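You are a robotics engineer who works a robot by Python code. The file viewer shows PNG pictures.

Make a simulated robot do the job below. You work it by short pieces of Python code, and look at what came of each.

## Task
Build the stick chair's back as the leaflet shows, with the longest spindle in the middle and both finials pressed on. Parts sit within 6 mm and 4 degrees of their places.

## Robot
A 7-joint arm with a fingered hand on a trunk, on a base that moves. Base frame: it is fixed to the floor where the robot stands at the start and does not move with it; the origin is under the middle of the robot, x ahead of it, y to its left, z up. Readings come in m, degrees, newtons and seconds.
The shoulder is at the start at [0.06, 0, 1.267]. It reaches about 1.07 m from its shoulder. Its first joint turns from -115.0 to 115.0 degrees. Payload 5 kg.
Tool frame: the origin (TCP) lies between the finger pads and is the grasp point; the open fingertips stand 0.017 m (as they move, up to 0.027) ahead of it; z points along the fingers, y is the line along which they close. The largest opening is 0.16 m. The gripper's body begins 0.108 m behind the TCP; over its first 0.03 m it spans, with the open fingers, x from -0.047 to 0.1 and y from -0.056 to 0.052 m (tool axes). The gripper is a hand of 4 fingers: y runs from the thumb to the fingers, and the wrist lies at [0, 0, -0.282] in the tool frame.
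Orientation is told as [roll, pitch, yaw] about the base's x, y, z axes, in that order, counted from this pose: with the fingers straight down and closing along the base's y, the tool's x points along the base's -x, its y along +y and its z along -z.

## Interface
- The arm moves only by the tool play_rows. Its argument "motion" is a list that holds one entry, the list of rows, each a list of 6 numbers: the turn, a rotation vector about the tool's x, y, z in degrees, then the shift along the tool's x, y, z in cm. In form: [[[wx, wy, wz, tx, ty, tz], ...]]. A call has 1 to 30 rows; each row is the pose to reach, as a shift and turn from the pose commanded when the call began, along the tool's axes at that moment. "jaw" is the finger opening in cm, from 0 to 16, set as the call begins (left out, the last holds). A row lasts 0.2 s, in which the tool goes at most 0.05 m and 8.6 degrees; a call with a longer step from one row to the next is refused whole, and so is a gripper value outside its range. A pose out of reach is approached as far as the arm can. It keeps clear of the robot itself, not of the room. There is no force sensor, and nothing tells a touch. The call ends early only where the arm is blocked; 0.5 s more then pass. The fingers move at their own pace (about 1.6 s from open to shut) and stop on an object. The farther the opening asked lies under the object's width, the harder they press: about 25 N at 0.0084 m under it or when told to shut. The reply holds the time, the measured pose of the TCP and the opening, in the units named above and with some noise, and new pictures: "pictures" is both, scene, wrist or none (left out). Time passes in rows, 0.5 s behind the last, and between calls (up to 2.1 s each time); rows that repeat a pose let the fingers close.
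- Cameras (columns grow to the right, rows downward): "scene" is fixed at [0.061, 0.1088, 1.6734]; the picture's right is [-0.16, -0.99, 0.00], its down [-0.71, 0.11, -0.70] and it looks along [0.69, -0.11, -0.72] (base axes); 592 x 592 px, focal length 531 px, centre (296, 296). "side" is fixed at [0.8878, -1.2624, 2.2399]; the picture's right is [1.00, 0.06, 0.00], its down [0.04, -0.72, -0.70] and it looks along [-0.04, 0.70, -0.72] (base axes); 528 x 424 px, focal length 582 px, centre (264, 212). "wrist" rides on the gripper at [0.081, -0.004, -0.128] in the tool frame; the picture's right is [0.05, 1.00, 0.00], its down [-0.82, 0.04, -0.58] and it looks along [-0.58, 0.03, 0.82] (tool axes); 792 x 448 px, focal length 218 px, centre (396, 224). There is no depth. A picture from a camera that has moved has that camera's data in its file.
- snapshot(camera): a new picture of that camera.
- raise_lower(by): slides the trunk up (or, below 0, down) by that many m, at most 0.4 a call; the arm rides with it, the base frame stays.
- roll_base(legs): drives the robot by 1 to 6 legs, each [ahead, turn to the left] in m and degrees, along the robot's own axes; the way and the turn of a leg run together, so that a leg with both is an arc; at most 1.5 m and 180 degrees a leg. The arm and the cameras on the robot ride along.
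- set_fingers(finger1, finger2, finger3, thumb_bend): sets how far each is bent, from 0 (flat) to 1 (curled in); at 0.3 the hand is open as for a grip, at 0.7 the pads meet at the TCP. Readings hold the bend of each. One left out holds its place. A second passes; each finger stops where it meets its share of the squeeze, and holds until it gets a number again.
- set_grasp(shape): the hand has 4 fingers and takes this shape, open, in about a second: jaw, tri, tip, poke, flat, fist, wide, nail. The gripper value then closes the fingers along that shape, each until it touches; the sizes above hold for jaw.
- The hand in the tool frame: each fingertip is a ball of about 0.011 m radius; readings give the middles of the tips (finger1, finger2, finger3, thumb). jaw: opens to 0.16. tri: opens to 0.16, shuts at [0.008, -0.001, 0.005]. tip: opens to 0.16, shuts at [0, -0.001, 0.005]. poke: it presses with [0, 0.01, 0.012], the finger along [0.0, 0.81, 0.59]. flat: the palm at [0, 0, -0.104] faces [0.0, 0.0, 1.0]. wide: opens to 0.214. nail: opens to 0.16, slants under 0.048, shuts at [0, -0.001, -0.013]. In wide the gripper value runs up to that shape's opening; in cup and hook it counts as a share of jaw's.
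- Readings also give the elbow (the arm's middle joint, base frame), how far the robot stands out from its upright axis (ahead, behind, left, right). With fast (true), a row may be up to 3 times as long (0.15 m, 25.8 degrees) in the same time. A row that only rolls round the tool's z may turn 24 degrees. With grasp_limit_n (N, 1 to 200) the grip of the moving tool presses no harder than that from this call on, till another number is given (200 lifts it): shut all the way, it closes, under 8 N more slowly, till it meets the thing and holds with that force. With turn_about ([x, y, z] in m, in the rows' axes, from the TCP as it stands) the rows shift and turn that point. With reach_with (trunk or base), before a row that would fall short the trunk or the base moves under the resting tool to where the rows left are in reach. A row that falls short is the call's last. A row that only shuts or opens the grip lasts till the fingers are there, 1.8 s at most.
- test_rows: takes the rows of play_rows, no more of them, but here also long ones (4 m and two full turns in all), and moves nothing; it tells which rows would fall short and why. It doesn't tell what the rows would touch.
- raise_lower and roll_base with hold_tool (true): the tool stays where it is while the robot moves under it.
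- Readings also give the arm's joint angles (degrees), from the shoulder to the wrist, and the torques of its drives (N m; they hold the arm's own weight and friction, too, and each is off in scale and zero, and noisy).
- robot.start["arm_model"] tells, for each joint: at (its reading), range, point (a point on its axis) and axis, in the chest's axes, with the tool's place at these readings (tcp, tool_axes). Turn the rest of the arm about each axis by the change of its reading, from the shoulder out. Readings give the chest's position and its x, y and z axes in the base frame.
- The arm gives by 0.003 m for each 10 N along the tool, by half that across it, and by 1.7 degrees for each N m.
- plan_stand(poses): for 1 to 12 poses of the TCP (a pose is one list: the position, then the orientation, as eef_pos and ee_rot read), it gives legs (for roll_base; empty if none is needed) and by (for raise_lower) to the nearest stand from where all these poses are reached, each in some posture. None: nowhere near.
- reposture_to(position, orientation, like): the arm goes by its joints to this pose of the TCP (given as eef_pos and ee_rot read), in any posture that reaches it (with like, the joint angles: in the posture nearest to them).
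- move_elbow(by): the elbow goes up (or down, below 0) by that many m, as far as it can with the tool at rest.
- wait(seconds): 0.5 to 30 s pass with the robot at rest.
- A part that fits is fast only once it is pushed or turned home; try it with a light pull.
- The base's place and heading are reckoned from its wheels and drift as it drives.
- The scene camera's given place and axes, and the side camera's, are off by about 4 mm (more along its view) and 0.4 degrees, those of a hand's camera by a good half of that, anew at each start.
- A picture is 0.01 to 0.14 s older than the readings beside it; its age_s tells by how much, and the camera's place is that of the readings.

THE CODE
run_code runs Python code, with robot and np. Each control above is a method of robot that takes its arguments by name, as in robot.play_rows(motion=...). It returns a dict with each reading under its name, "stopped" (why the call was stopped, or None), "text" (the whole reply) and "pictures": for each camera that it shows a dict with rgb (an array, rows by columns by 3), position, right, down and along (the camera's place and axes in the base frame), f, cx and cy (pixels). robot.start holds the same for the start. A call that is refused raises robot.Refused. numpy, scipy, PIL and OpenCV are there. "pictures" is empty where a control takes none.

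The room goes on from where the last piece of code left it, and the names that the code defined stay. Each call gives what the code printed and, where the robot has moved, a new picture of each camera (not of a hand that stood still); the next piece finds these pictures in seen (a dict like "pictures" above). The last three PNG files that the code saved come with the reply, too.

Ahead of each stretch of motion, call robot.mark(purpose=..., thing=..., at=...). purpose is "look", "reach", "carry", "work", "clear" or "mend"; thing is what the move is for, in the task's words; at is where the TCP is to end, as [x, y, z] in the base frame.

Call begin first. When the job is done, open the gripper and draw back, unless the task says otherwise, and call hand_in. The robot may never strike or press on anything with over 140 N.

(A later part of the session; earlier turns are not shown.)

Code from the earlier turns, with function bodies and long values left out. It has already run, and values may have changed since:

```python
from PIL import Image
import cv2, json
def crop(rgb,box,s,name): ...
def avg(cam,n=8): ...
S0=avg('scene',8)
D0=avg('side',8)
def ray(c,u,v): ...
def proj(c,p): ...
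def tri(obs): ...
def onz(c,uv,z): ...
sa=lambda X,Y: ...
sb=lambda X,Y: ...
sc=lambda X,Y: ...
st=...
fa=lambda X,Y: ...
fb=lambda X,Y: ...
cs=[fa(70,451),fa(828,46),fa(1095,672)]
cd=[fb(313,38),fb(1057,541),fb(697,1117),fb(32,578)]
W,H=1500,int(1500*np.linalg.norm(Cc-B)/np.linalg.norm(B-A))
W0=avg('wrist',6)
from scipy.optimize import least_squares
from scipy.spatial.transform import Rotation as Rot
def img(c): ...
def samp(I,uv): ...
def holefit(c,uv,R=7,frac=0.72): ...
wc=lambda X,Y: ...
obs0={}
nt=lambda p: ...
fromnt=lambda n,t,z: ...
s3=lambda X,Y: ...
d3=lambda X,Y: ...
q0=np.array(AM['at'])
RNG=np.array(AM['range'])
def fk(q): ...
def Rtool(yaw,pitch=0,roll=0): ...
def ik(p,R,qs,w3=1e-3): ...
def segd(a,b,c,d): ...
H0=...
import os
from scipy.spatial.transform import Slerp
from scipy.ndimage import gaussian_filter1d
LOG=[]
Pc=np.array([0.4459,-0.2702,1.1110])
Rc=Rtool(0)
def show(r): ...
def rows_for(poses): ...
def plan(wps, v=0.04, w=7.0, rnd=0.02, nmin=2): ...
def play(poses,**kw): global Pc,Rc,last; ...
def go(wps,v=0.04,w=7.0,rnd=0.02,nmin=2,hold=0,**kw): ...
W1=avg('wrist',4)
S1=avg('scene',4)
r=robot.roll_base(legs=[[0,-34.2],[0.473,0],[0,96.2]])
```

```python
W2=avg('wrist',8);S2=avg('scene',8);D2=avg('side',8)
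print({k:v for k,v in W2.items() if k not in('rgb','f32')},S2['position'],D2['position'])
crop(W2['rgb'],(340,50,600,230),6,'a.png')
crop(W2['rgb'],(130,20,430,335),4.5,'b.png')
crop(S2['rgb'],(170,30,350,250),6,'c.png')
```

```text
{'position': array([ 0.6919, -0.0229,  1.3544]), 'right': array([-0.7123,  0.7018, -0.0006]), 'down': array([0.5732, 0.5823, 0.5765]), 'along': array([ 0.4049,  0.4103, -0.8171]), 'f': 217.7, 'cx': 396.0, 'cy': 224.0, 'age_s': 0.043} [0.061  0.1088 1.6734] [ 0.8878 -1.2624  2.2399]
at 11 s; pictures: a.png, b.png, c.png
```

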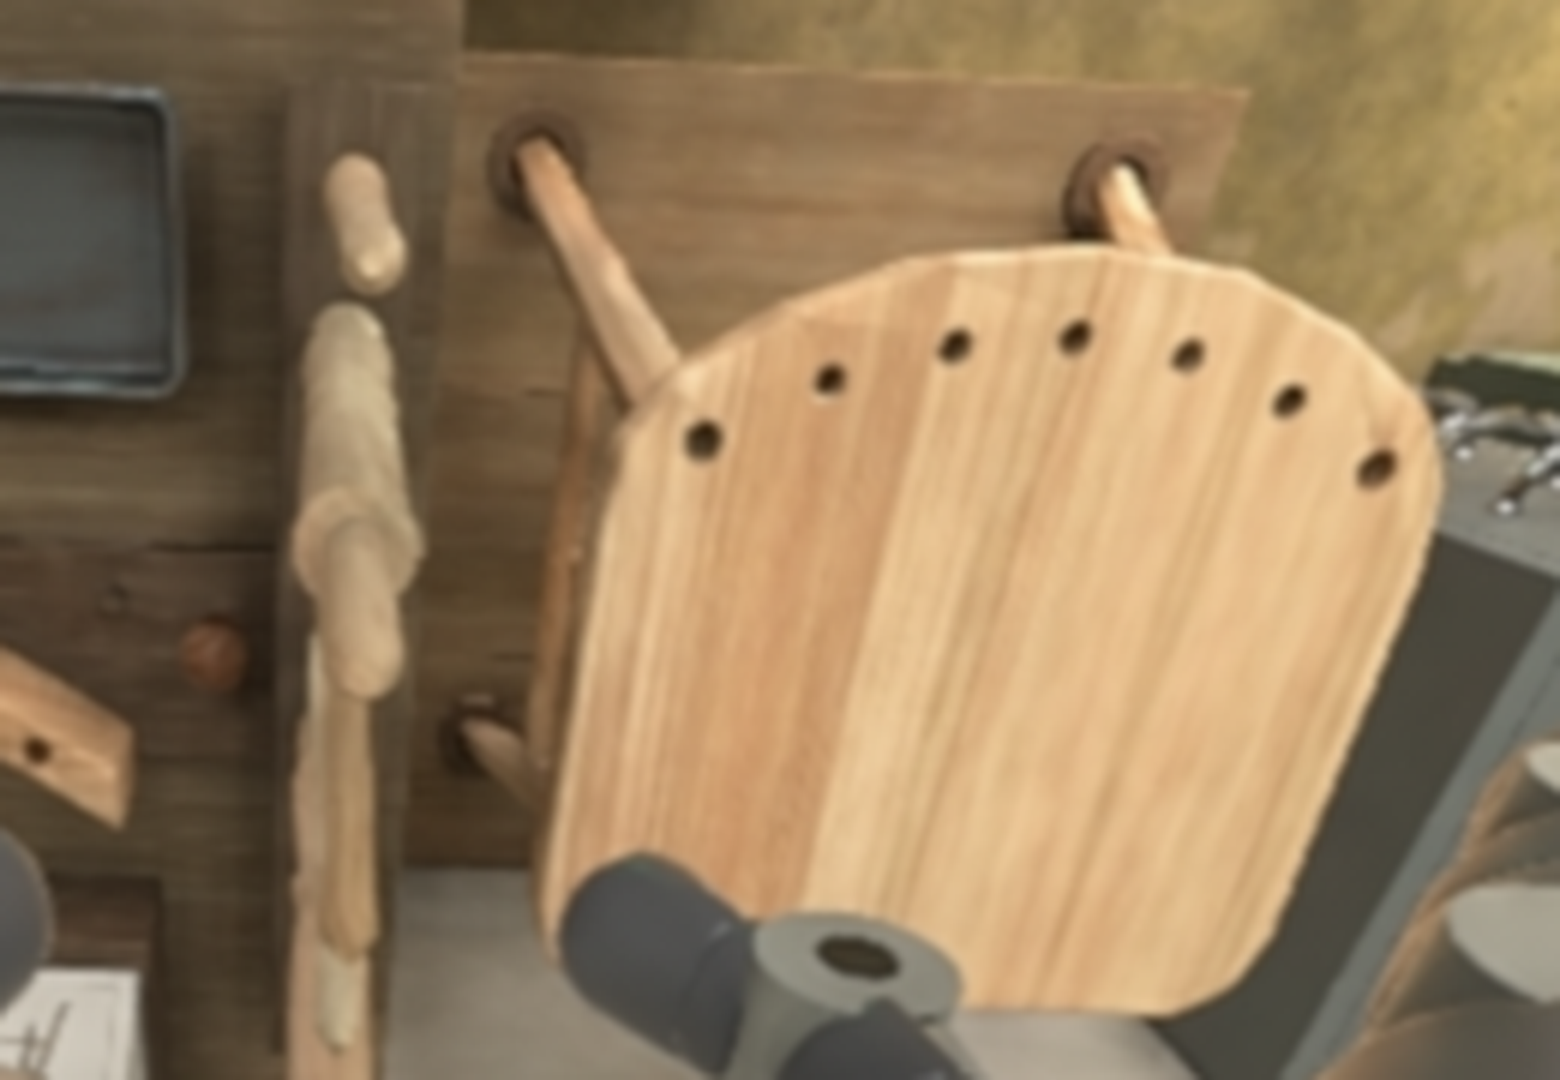

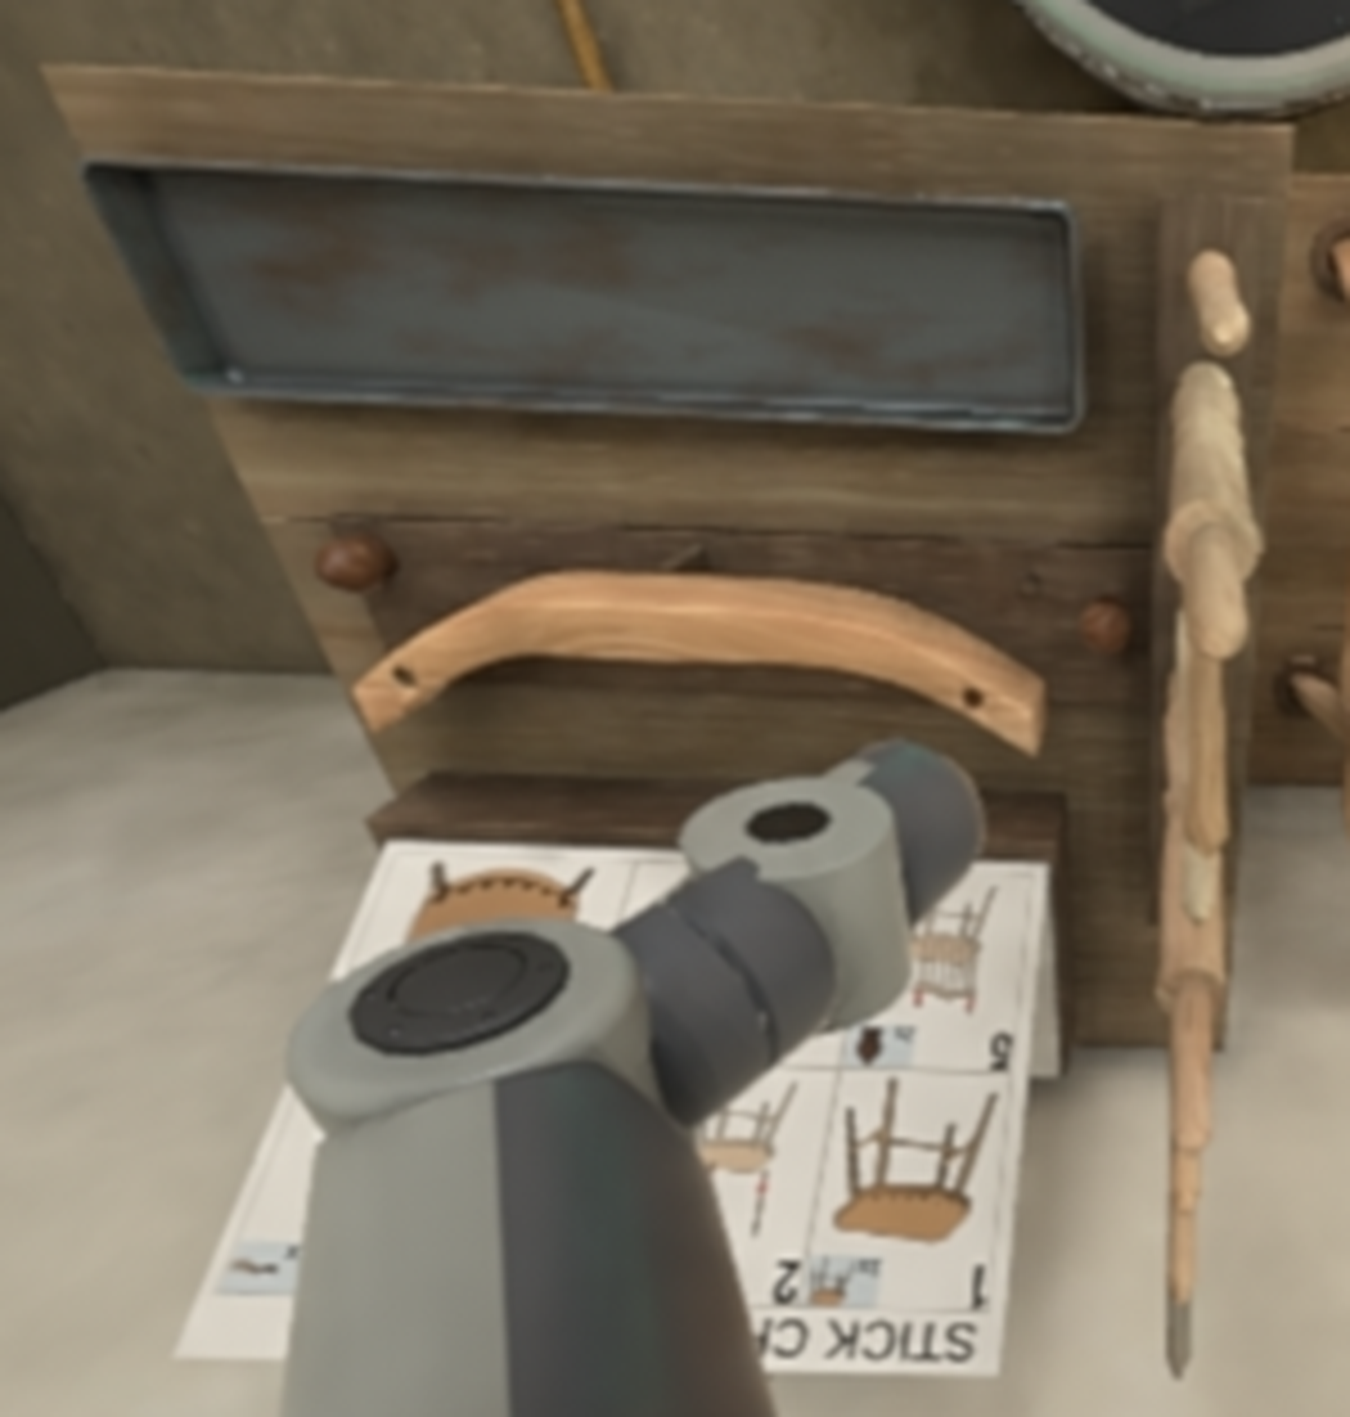

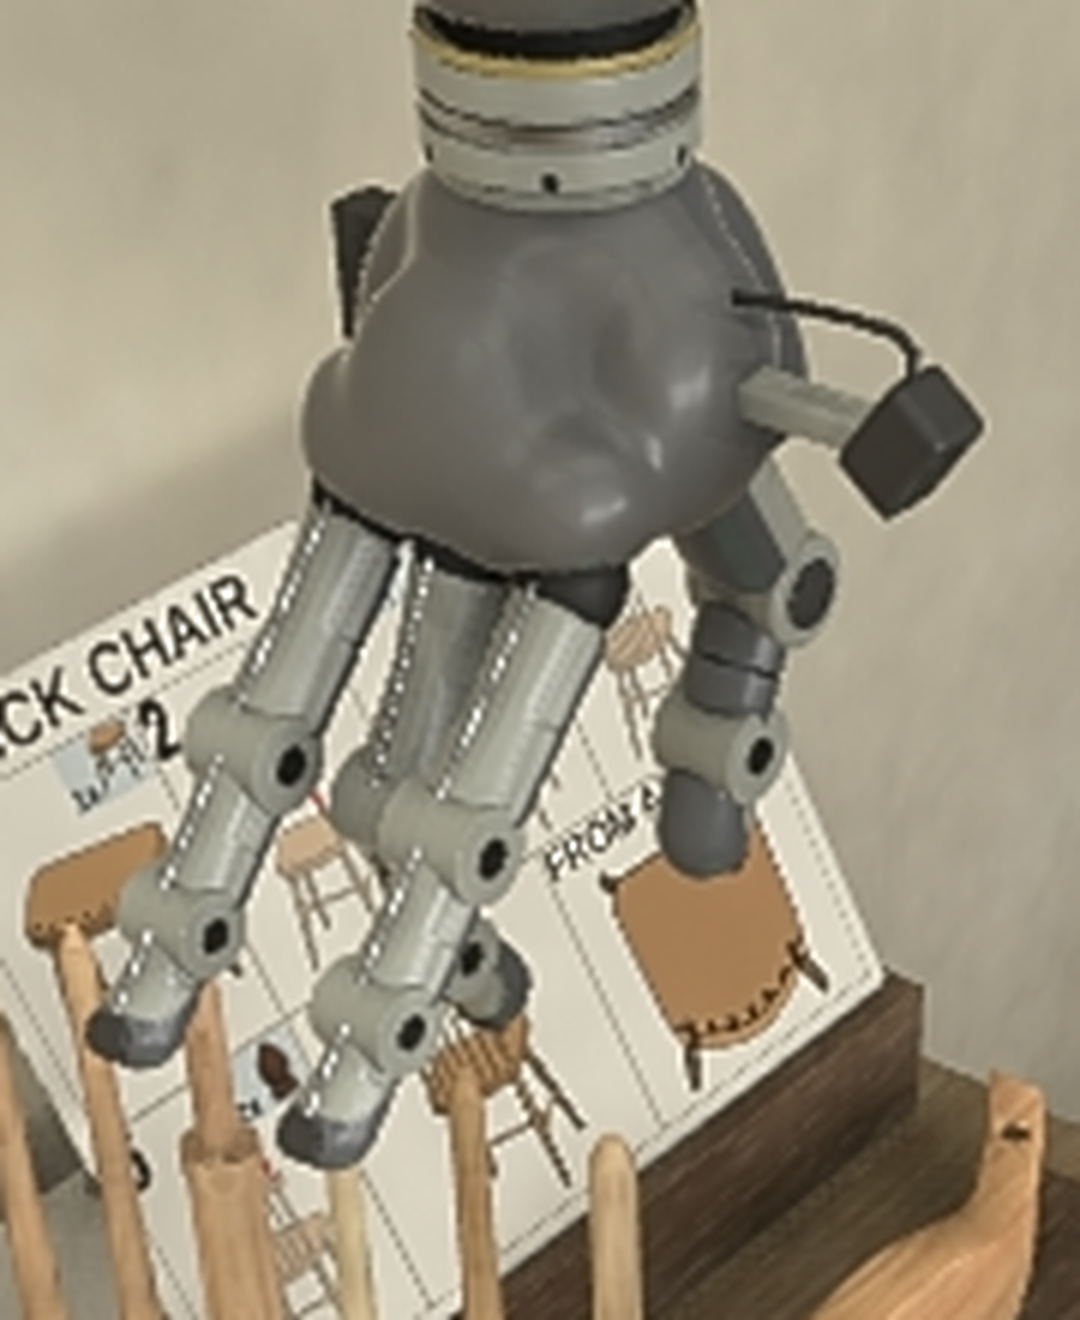

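```python
Rb=np.array(r['chest axes']).T; 
# carry the commanded pose over to the new stand (from the noise-free camera poses)
def camR(c):
    M=np.array([c['right'],c['down'],c['along']]).T;U,_,Vt=np.linalg.svd(M);return U@Vt
dR=camR(W2)@camR(W1).T; dyaw=np.arctan2(dR[1,0],dR[0,0]);Rz=Rot.from_euler('z',dyaw).as_matrix()
chest1=np.array(r['chest position']);print(np.degrees(dyaw), W2['position']-Rz@W1['position'],chest1)
Pc=Rz@Pc+np.r_[chest1[:2],0];Rc=Rz@Rc;print(Pc,r['eef_pos'])
VIEWS={'S':('scene',S0,0),'D':('side',D0,0),'W0':('wrist',W0,0),'W1':('wrist',W1,0),'W2':('wrist',W2,1)}
OBS=[]
def ob(l,v,uv,s=0.5): OBS.append((l,v,np.array(uv,float),s))
wa=lambda X,Y:(340+X/6,50+Y/6); wb=lambda X,Y:(130+X/4.5,20+Y/4.5)
for i,u in enumerate([(703,441),(830,380),(955,345),(1075,338),(1188,355),(1290,400),(1377,467)]):
    ob(f'H{i}','W2',holefit(W2,wa(*u),6.5)[0],0.2)
    ob(f'H{i}','S',obs0[i][0],0.2);ob(f'H{i}','D',obs0[i][1],0.25)
    if obs0[i][2] is not None: ob(f'H{i}','W0',obs0[i][2],0.25)
ob('RH0','S',sa(627,662),0.7);ob('RH0','D',sb(741,655),0.4);ob('RH0','W2',wb(973,697),0.4)
ob('RH1','S',sa(987,354),0.7);ob('RH1','D',sb(1108,968),0.4);ob('RH1','W2',wb(403,677),0.4)
ob('TC0','S',s3(642,180),0.7);ob('TC0','D',d3(960,470),0.7);ob('TC0','W2',wb(1294,126),0.7)
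ob('TC1','S',(445,260.5),1);ob('TC1','D',(339,381),1);ob('TC1','W2',wb(40,64),0.7);ob('TC1','W0',wc(467,478),1.5)
ob('L0','S',cs[0]);ob('L0','D',cd[0]);ob('L0','W2',wb(998,1376))
ob('L1','S',cs[1]);ob('L1','D',cd[1]);ob('L1','W2',wb(173,1358))
ob('L2','S',cs[2]);ob('L2','D',cd[2]);ob('L2','W2',wb(386,841))
ob('L3','D',cd[3]);ob('L3','W2',wb(1048,863))
ob('F1','S',sa(1084,405),0.7);ob('F1','D',sb(1076,1080),0.7);ob('F1','W2',wb(352,561),0.7)
ob('F0','S',sa(578,820),1.5);ob('F0','D',sb(625,648),0.7);ob('F0','W2',wa(214,655),0.7)
for k,v in st.items():
    ob(k,'S',sa(*v[0]),0.6);ob(k,'D',sb(*v[2]),0.6)
    ob(k+'b','S',sa(*v[1]),1.0);ob(k+'b','D',sb(*v[3]),1.0)
ob('S6','W2',wa(374,268),0.7);ob('P2','W2',wa(367,676),1.0);ob('S5','W2',wa(352,950),1);ob('S4','W2',wa(340,1048),1);ob('G','W2',wb(1177,1378),0.7)
ob('P1','W2',wb(1190,1146),1);ob('S3','W2',wb(1186,1212),1);ob('S2','W2',wb(1182,1305),1.5)
LM={}
XC=np.zeros(21)
def cam_of(kind,c,stand,x=None):
    x=XC if x is None else x
    R=camR(c);p=np.array(c['position'],float)
    if kind=='wrist': p=p+R@x[12:15];R=R@Rot.from_rotvec(x[15:18]).as_matrix()
    else:
        o=0 if kind=='scene' else 6
        p=p+x[o:o+3];R=Rot.from_rotvec(x[o+3:o+6]).as_matrix()@R;stand=0
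    if stand==0:
        Q=Rot.from_euler('z',x[20]).as_matrix();b=np.r_[chest1[:2],0];p=Q@(p-b)+b+np.r_[x[18:20],0];R=Q@R
    q=dict(c);q.update(position=p,right=R[:,0],down=R[:,1],along=R[:,2]);return q
EXTRA=[]
def BA(verbose=True):
    global XC
    names=sorted({o[0] for o in OBS});cams={k:cam_of(*v) for k,v in VIEWS.items()}
    for n in names:
        if n not in LM: LM[n]=tri([(cams[o[1]],o[2]) for o in OBS if o[0]==n])[0]
    sig=np.r_[[0.005]*3,[np.radians(.4)]*3,[0.005]*3,[np.radians(.4)]*3,[0.002]*3,[np.radians(.25)]*3,0.01,0.01,np.radians(0.7)]
    byv={v:[o for o in OBS if o[1]==v] for v in VIEWS}
    def f(x,det=False):
        L=dict(zip(names,x[21:].reshape(-1,3)));res=[x[:21]/sig];D=[]
        for v,os_ in byv.items():
            if not os_: continue
            c=cam_of(*VIEWS[v],x[:21]);e=proj(c,np.array([L[o[0]] for o in os_]))-np.array([o[2] for o in os_])
            res.append((e/np.array([o[3] for o in os_])[:,None]).ravel());D+=[(o[0],v,ee.round(2)) for o,ee in zip(os_,e) if np.linalg.norm(ee)>2*o[3]]
        hz=np.array([L[f'H{i}'][2] for i in range(7)]);res.append((hz-hz.mean())/0.0003)
        res.append([(L['TC0'][2]-L['TC1'][2])/0.0005,(L['L0'][2]-L['L1'][2])/0.0005,(L['L2'][2]-L['L3'][2])/0.0005,(L['RH0'][2]-L['RH1'][2])/0.001,(L['F0'][2]-L['F1'][2])/0.001])
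        for g in EXTRA: res.append(g(L,x[:21]))
        return D if det else np.concatenate(res)
    x0=np.r_[XC,np.concatenate([LM[n] for n in names])]
    r=least_squares(f,x0,loss='soft_l1',f_scale=2,x_scale=1e-3,max_nfev=25);XC=r.x[:21]
    for n,p in zip(names,r.x[21:].reshape(-1,3)):LM[n]=p
    cov=np.linalg.inv(r.jac.T@r.jac);sd=np.sqrt(np.diag(cov))
    if verbose:
        print('cost',r.cost,'n',len(r.fun));print('cal mm/mrad',np.round(XC*1000,1));print('sd',np.round(sd[:21]*1000,1));print(f(r.x,True))
        for n,s in zip(names,sd[21:].reshape(-1,3)):print(n,LM[n],nt(LM[n]),np.round(s*1000,1))
BA()
```

```text
62.37320769276263 [ 0.3886 -0.2614  0.0006] [ 0.3909 -0.2613  1.2673]
[0.7498 0.0362 1.225 ] [0.7483, 0.0355, 1.2252]
cost 30.662580634169743 n 225
cal mm/mrad [ 0.5 -2.9 -1.3 -1.9 -5.3 -3.4 -3.8 -1.   2.  -2.1  1.4  7.3  0.7  0.5  0.5  1.9  1.6  0.   4.3 -3.9  6.1]
sd [2.9 3.4 2.7 2.7 2.6 3.3 4.5 4.4 4.2 2.2 2.4 3.2 1.9 1.9 1.9 2.8 2.3 2.9 3.  2.5 2.9]
[('H0', 'D', array([0.66, 0.35]))]
F0 [0.8673 0.0788 0.7719] [0.6945 0.5255 0.7719] [2.7 3.  3.8]
F1 [ 1.152  -0.2524  0.7719] [0.6821 0.962  0.7719] [3.3 3.2 3.7]
G [0.9655 0.2451 1.1357] [0.8791 0.4685 1.1357] [2.8 2.8 2.8]
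Gb [0.9647 0.2455 0.7751] [0.8787 0.4676 0.7751] [4.2 3.8 5.2]
H0 [0.6524 0.1919 0.6693] [0.6117 0.2972 0.6693] [2.4 2.8 3.8]
H1 [0.5936 0.2125 0.6691] [0.582  0.2423 0.6691] [2.4 2.9 3.8]
H2 [0.5437 0.2412 0.6689] [0.5644 0.1875 0.6689] [2.5 2.9 3.8]
H3 [0.5021 0.2773 0.6687] [0.558  0.1328 0.6687] [2.5 3.  3.8]
H4 [0.4683 0.3219 0.6688] [0.563  0.0771 0.6688] [2.6 3.2 3.8]
H5 [0.4426 0.3739 0.6691] [0.579  0.0214 0.6691] [2.7 3.3 3.8]
H6 [0.4251 0.4339 0.6696] [ 0.6064 -0.0348  0.6696] [2.9 3.5 3.8]
L0 [1.1091 0.2551 1.0729] [0.9921 0.5578 1.0729] [2.8 3.  2.9]
L1 [ 1.3944 -0.053   1.0729] [0.9957 0.9777 1.0729] [3.4 3.3 2.9]
L2 [ 1.2867 -0.157   0.8134] [0.846  0.9821 0.8134] [3.4 3.3 3.5]
L3 [0.9973 0.1509 0.8134] [0.8392 0.5596 0.8134] [2.7 3.2 3.5]
P1 [0.8515 0.1373 1.154 ] [0.7222 0.4715 1.154 ] [2.5 2.4 2.6]
P1b [0.8504 0.1383 0.7762] [0.722  0.47   0.7762] [3.8 3.4 5. ]
P2 [0.7375 0.0313 1.1555] [0.5665 0.4732 1.1555] [2.1 2.1 2.6]
P2b [0.7367 0.0311 0.7761] [0.5658 0.4728 0.7761] [3.4 3.1 4.9]
RH0 [0.9442 0.0461 0.8059] [0.7294 0.6014 0.8059] [2.5 2.7 3.4]
RH1 [ 1.1707 -0.194   0.8059] [0.7353 0.9314 0.8059] [3.  3.  3.3]
S2 [0.927  0.2091 1.1356] [0.8263 0.4692 1.1356] [2.8 2.6 2.8]
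S2b [0.9269 0.2087 0.7756] [0.826  0.4695 0.7756] [4.  3.6 5.1]
S3 [0.8898 0.1734 1.1359] [0.7748 0.4706 1.1359] [2.6 2.5 2.7]
S3b [0.889  0.1742 0.7756] [0.7748 0.4694 0.7756] [3.9 3.5 5.1]
S4 [0.813  0.1023 1.1095] [0.6702 0.4714 1.1095] [2.4 2.3 2.8]
S4b [0.8132 0.1021 0.7764] [0.6702 0.4717 0.7764] [3.6 3.3 5. ]
S5 [0.7746 0.0658 1.1547] [0.6172 0.4726 1.1547] [2.2 2.2 2.6]
S5b [0.7749 0.0665 0.777 ] [0.6179 0.4723 0.777 ] [3.5 3.2 4.9]
S6 [ 0.7004 -0.0044  1.1101] [0.515  0.4747 1.1101] [2.  2.1 2.6]
S6b [ 0.6969 -0.0054  0.7779] [0.5118 0.473  0.7779] [3.3 3.1 4.9]
TC0 [ 0.6293 -0.0176  0.7357] [0.4537 0.4366 0.7357] [2.4 2.7 3.7]
TC1 [ 1.0408 -0.4557  0.7357] [0.4631 1.0375 0.7357] [3.5 3.5 3.7]
at 11 s; pictures: none, as the robot has not moved
```

```python
YAW=43.2;ang=np.radians(YAW); nv=np.array([np.cos(ang),np.sin(ang),0]); tv=np.array([np.sin(ang),-np.cos(ang),0])
def C_(c,kind,stand=1): return cam_of(kind,c,stand)
def height_on(c,uv,xy):
    o,d=ray(c,*uv);s=((np.array(xy[:2])-o[:2])@d[:2])/(d[:2]@d[:2]);return (o+s*d)[2]
cs_=C_(S0,'scene');cd_=C_(D0,'side')
print('shoulder',height_on(cs_,sa(690,520),LM['P2']),height_on(cd_,sb(419,348),LM['P2']))
g=np.r_[LM['P2'][:2],1.112]-0.001*tv
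robot.mark(purpose='reach',thing='first post',at=list(g))
go([(g+[0,0,0.06],Rtool(YAW)),(g,None)],v=0.03,jaw=4)
def look(n=5):
    global W,S,D
    W=avg('wrist',n);S=avg('scene',n);D=avg('side',n);return W,S,D
look();W3,S3,D3=W,S,D
def around(c,p,hw,hh,s,name,marks=()):
    u,v=proj(c,p);x0,y0=int(u-hw),int(v-hh)
    im=Image.fromarray(c['rgb']).crop((x0,y0,x0+2*hw,y0+2*hh)).resize((int(2*hw*s),int(2*hh*s)),Image.BICUBIC)
    a=np.array(im)
    for m in marks:
        q=(proj(c,m)-[x0,y0])*s;cv2.drawMarker(a,(int(q[0]),int(q[1])),(255,0,0),cv2.MARKER_CROSS,9,1)
    print(name,'origin',x0,y0,'scale',s)
    if name: Image.fromarray(a).save(name)
    return a
def tipsw(r): return [Pc+Rc@np.array(t) for t in r['fingertips']]
ax=[np.r_[LM['P2'][:2],z] for z in (1.1555,1.112,1.085,0.776)]
around(C_(W,'wrist'),g,130,130,4.5,'a.png',tipsw(last)+ax)
around(C_(S,'scene'),g,70,70,7,'b.png',tipsw(last)+ax)
around(C_(D,'side'),g,50,50,9,'c.png',tipsw(last)+ax)
```

```text
shoulder 1.0795509145434186 1.0789237372232554
{'stopped': None, 'clock': 13.1, 'eef_pos': [0.7357, 0.0319, 1.1129], 'ee_rot': [0.0, 0.1, 43.4], 'opening': 0.0385, 'joint angles': [29.1, 8.0, 4.2, 127.1, -14.7, 52.6, -109.2], 'chest position': [0.3911, -0.2612, 1.2673]}
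  cmd [0.7368 0.032  1.112 ] meas-cmd mm [-1.1 -0.1  0.9]
a.png origin 266 83 scale 4.5
b.png origin 202 170 scale 7
c.png origin 193 111 scale 9
at 13 s; pictures: scene, wrist, side, a.png, b.png, c.png
```

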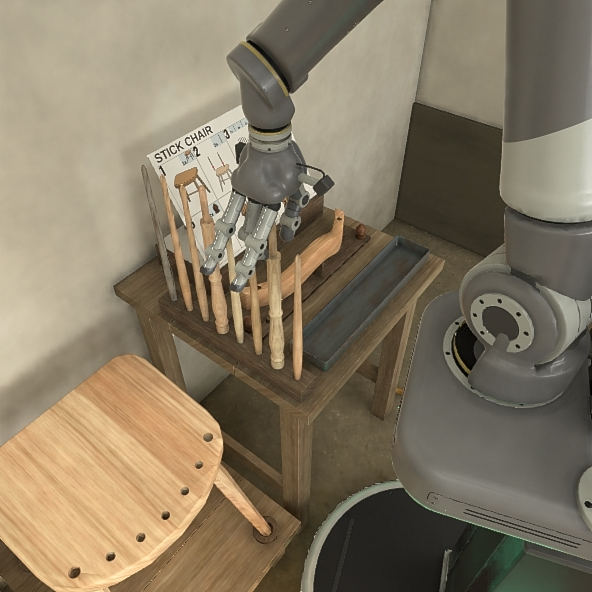

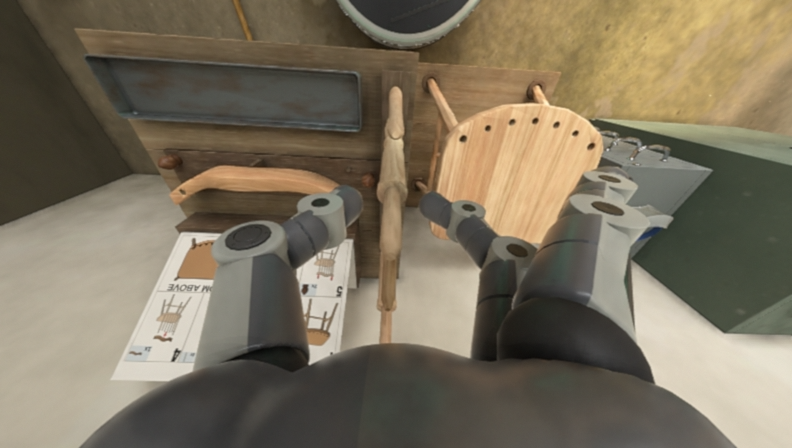

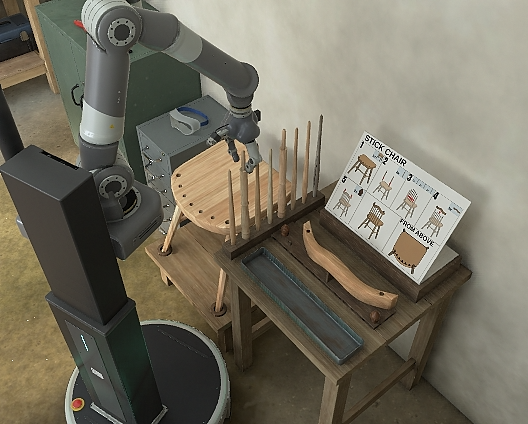

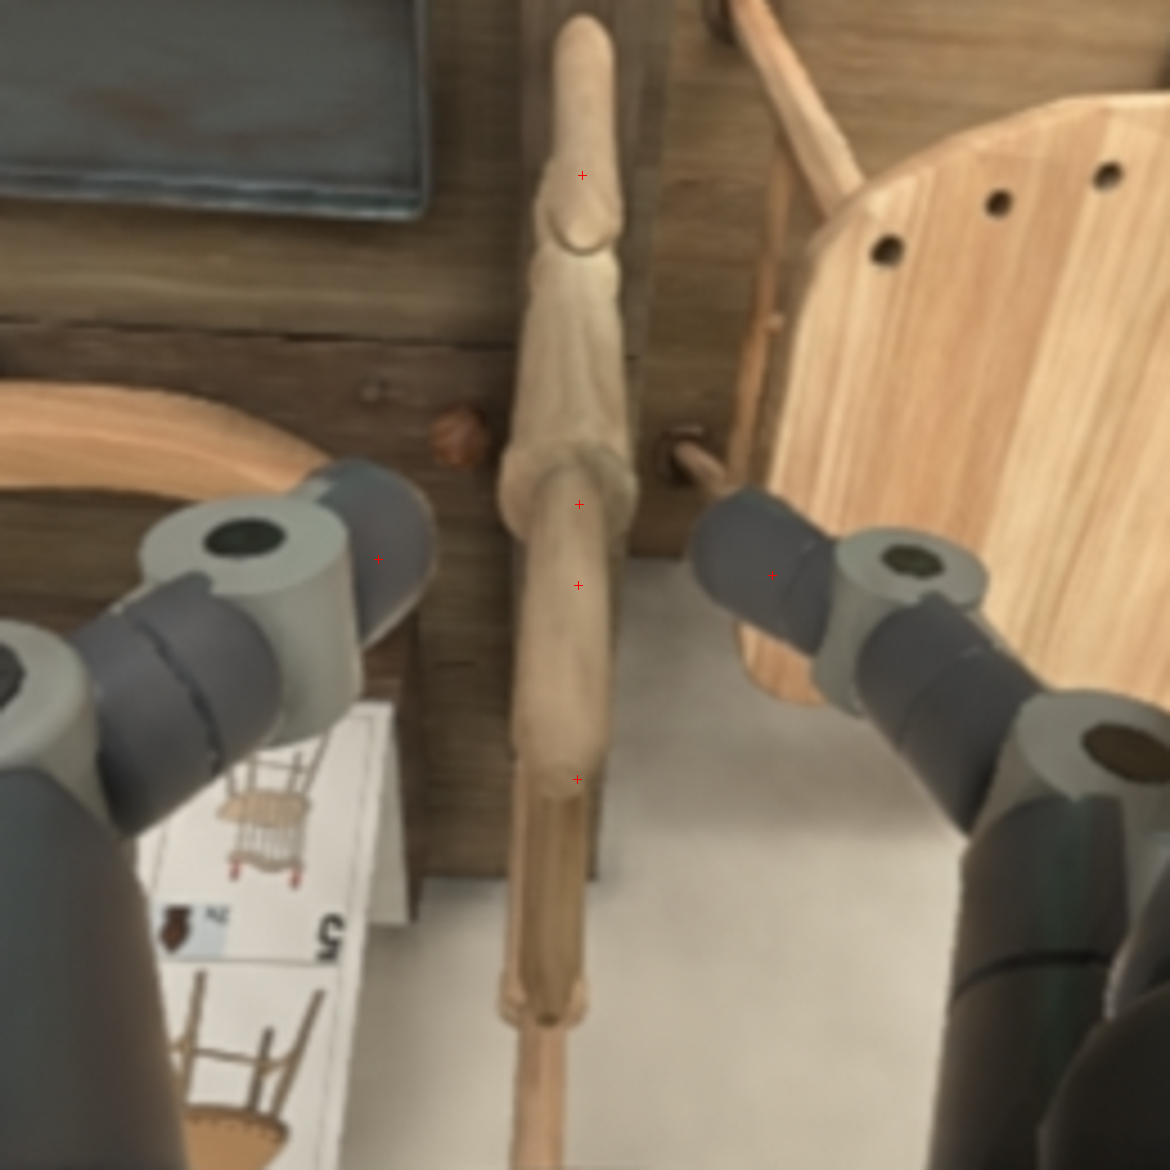

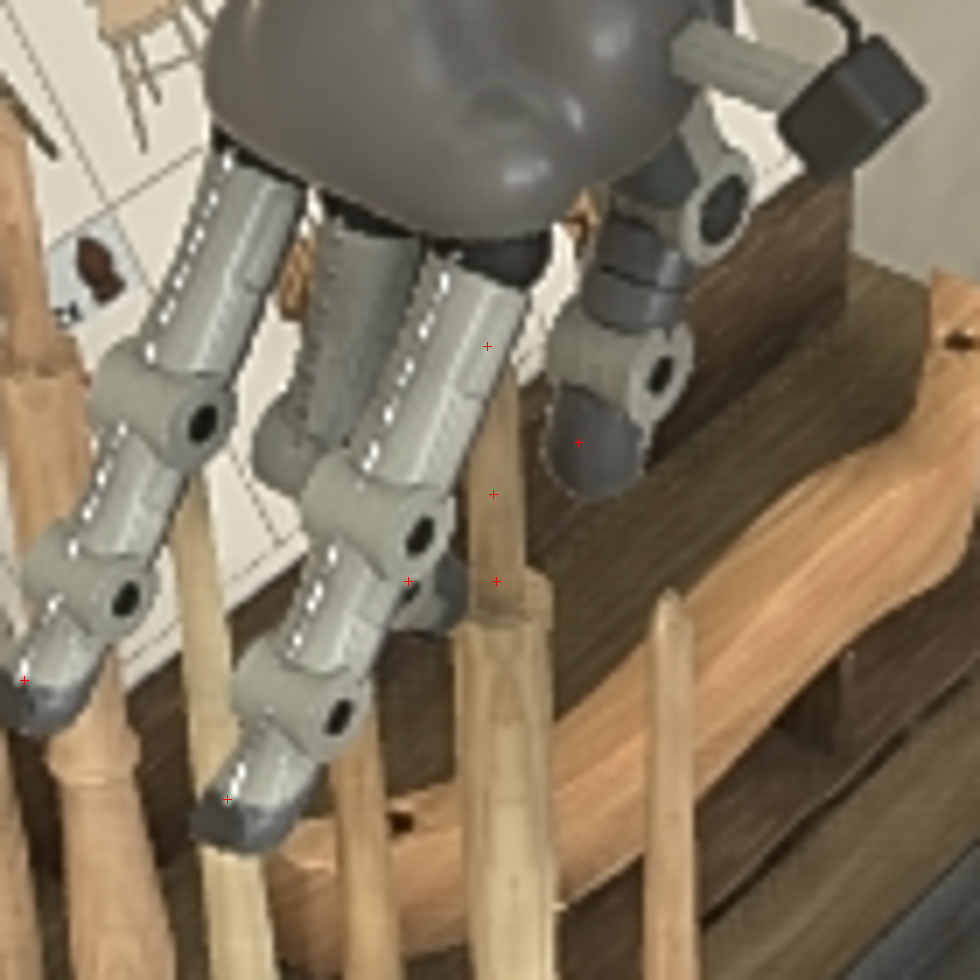

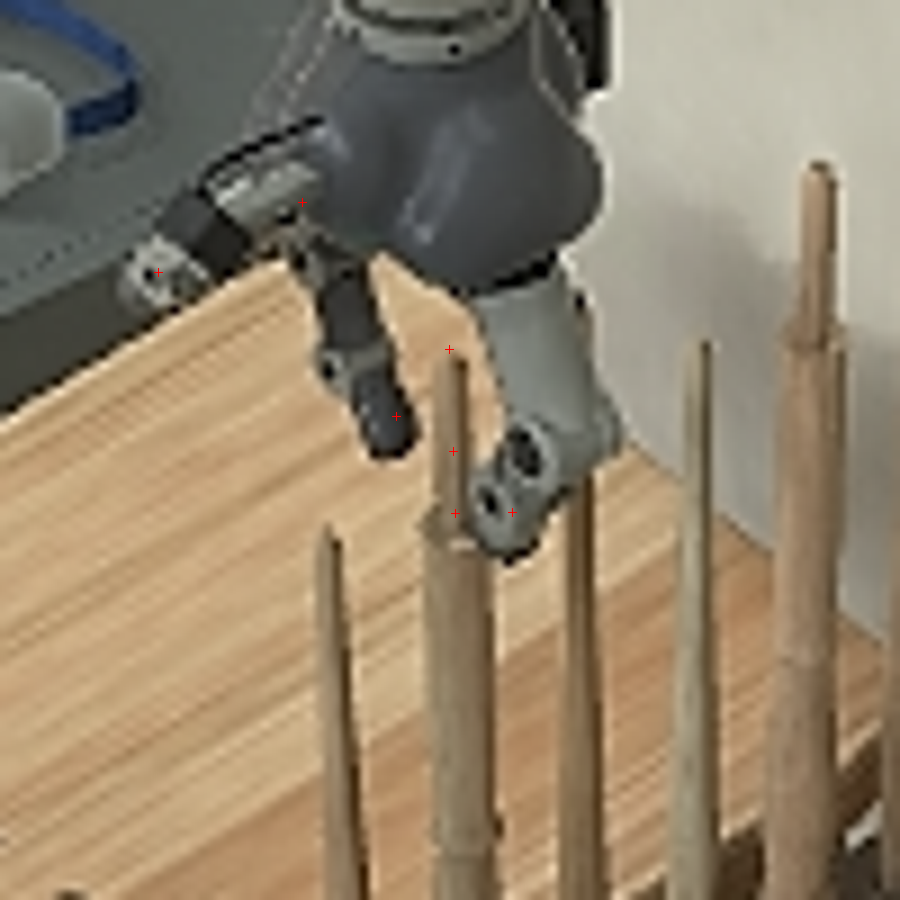

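```python
MR=Rtool(0).T@camR(W0); Mp=Rtool(0).T@(W0['position']-np.array([0.4459,-0.2702,1.1110]))
def toolpose(w):
    R=camR(w)@MR.T;return w['position']-R@Mp,R
for w in (W1,W2,W3):
    p,R=toolpose(w);print(p,Rot.from_matrix(R@np.diag([-1.,1,-1])).as_euler('xyz',degrees=True))
print(last['fingertips'])
def addholes(name,w,ids=range(7),R=None):
    VIEWS[name]=('wrist',w,1);c=C_(w,'wrist')
    for i in ids:
        p=LM[f'H{i}'];u=proj(c,p);rr=max(np.linalg.norm(proj(c,p+0.011*d)-u) for d in (nv,tv))
        uv,sz=holefit(w,u,rr+3.0);print(name,i,(uv-u).round(2),np.round(sz,1));ob(f'H{i}',name,uv,0.2)
addholes('W3',W3,range(7))
w3=lambda X,Y:(266+X/4.5,83+Y/4.5)
ob('S6','W3',w3(580,228),1.0);ob('P2','W3',w3(560,776),1.2);ob('S5','W3',w3(548,1020),1.0);ob('F0','W3',w3(461,436),0.7)
def circ(c,p,hw,hh,s,name,balls,rad=0.011,marks=()):
    a=around(c,p,hw,hh,s,None,marks);u,v=proj(c,p);o=np.array([int(u-hw),int(v-hh)])
    for b in balls:
        d=b-c['position'];d/=np.linalg.norm(d);e1=np.cross(d,[1,0,0]);e1/=np.linalg.norm(e1);e2=np.cross(d,e1)
        for t in np.linspace(0,6.28,40):
            q=(proj(c,b+rad*(np.cos(t)*e1+np.sin(t)*e2))-o)*s;cv2.circle(a,(int(q[0]),int(q[1])),1,(255,0,0),-1)
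    Image.fromarray(a).save(name)
p,R=toolpose(W3);T=[p+R@np.array(t) for t in last['fingertips']]
circ(C_(W3,'wrist'),p,75,45,9,'a.png',T);circ(C_(S3,'scene'),p+[0,0,-0.02],75,55,9,'b.png',T);circ(C_(D3,'side'),p,45,35,14,'c.png',T)
```

```text
[ 0.4313 -0.1807  1.225 ] [ -0.0682  -0.1649 -19.914 ]
[0.7483 0.0367 1.2253] [-0.0468  0.0844 42.459 ]
[0.7362 0.0325 1.112 ] [-0.0422  0.2171 43.3333]
[[0.0298, 0.1223, -0.0128], [0.0001, 0.0301, 0.0054], [-0.0301, 0.1219, -0.013], [0.0002, -0.0328, 0.0045]]
W3 0 [-0.59  0.09] [6.9 8.1]
W3 1 [-0.9   0.43] [5.8 6.6]
W3 2 [-1.07  0.37] [5.6 7.5]
W3 3 [-1.15  0.36] [5.6 7.4]
W3 4 [-1.28  0.33] [5.4 7.8]
W3 5 [-0.78  0.14] [5.1 7.2]
W3 6 [-0.53  0.14] [6.  9.5]
None origin 322 168 scale 9
None origin 197 195 scale 9
None origin 197 125 scale 14
at 13 s; pictures: a.png, b.png, c.png
```

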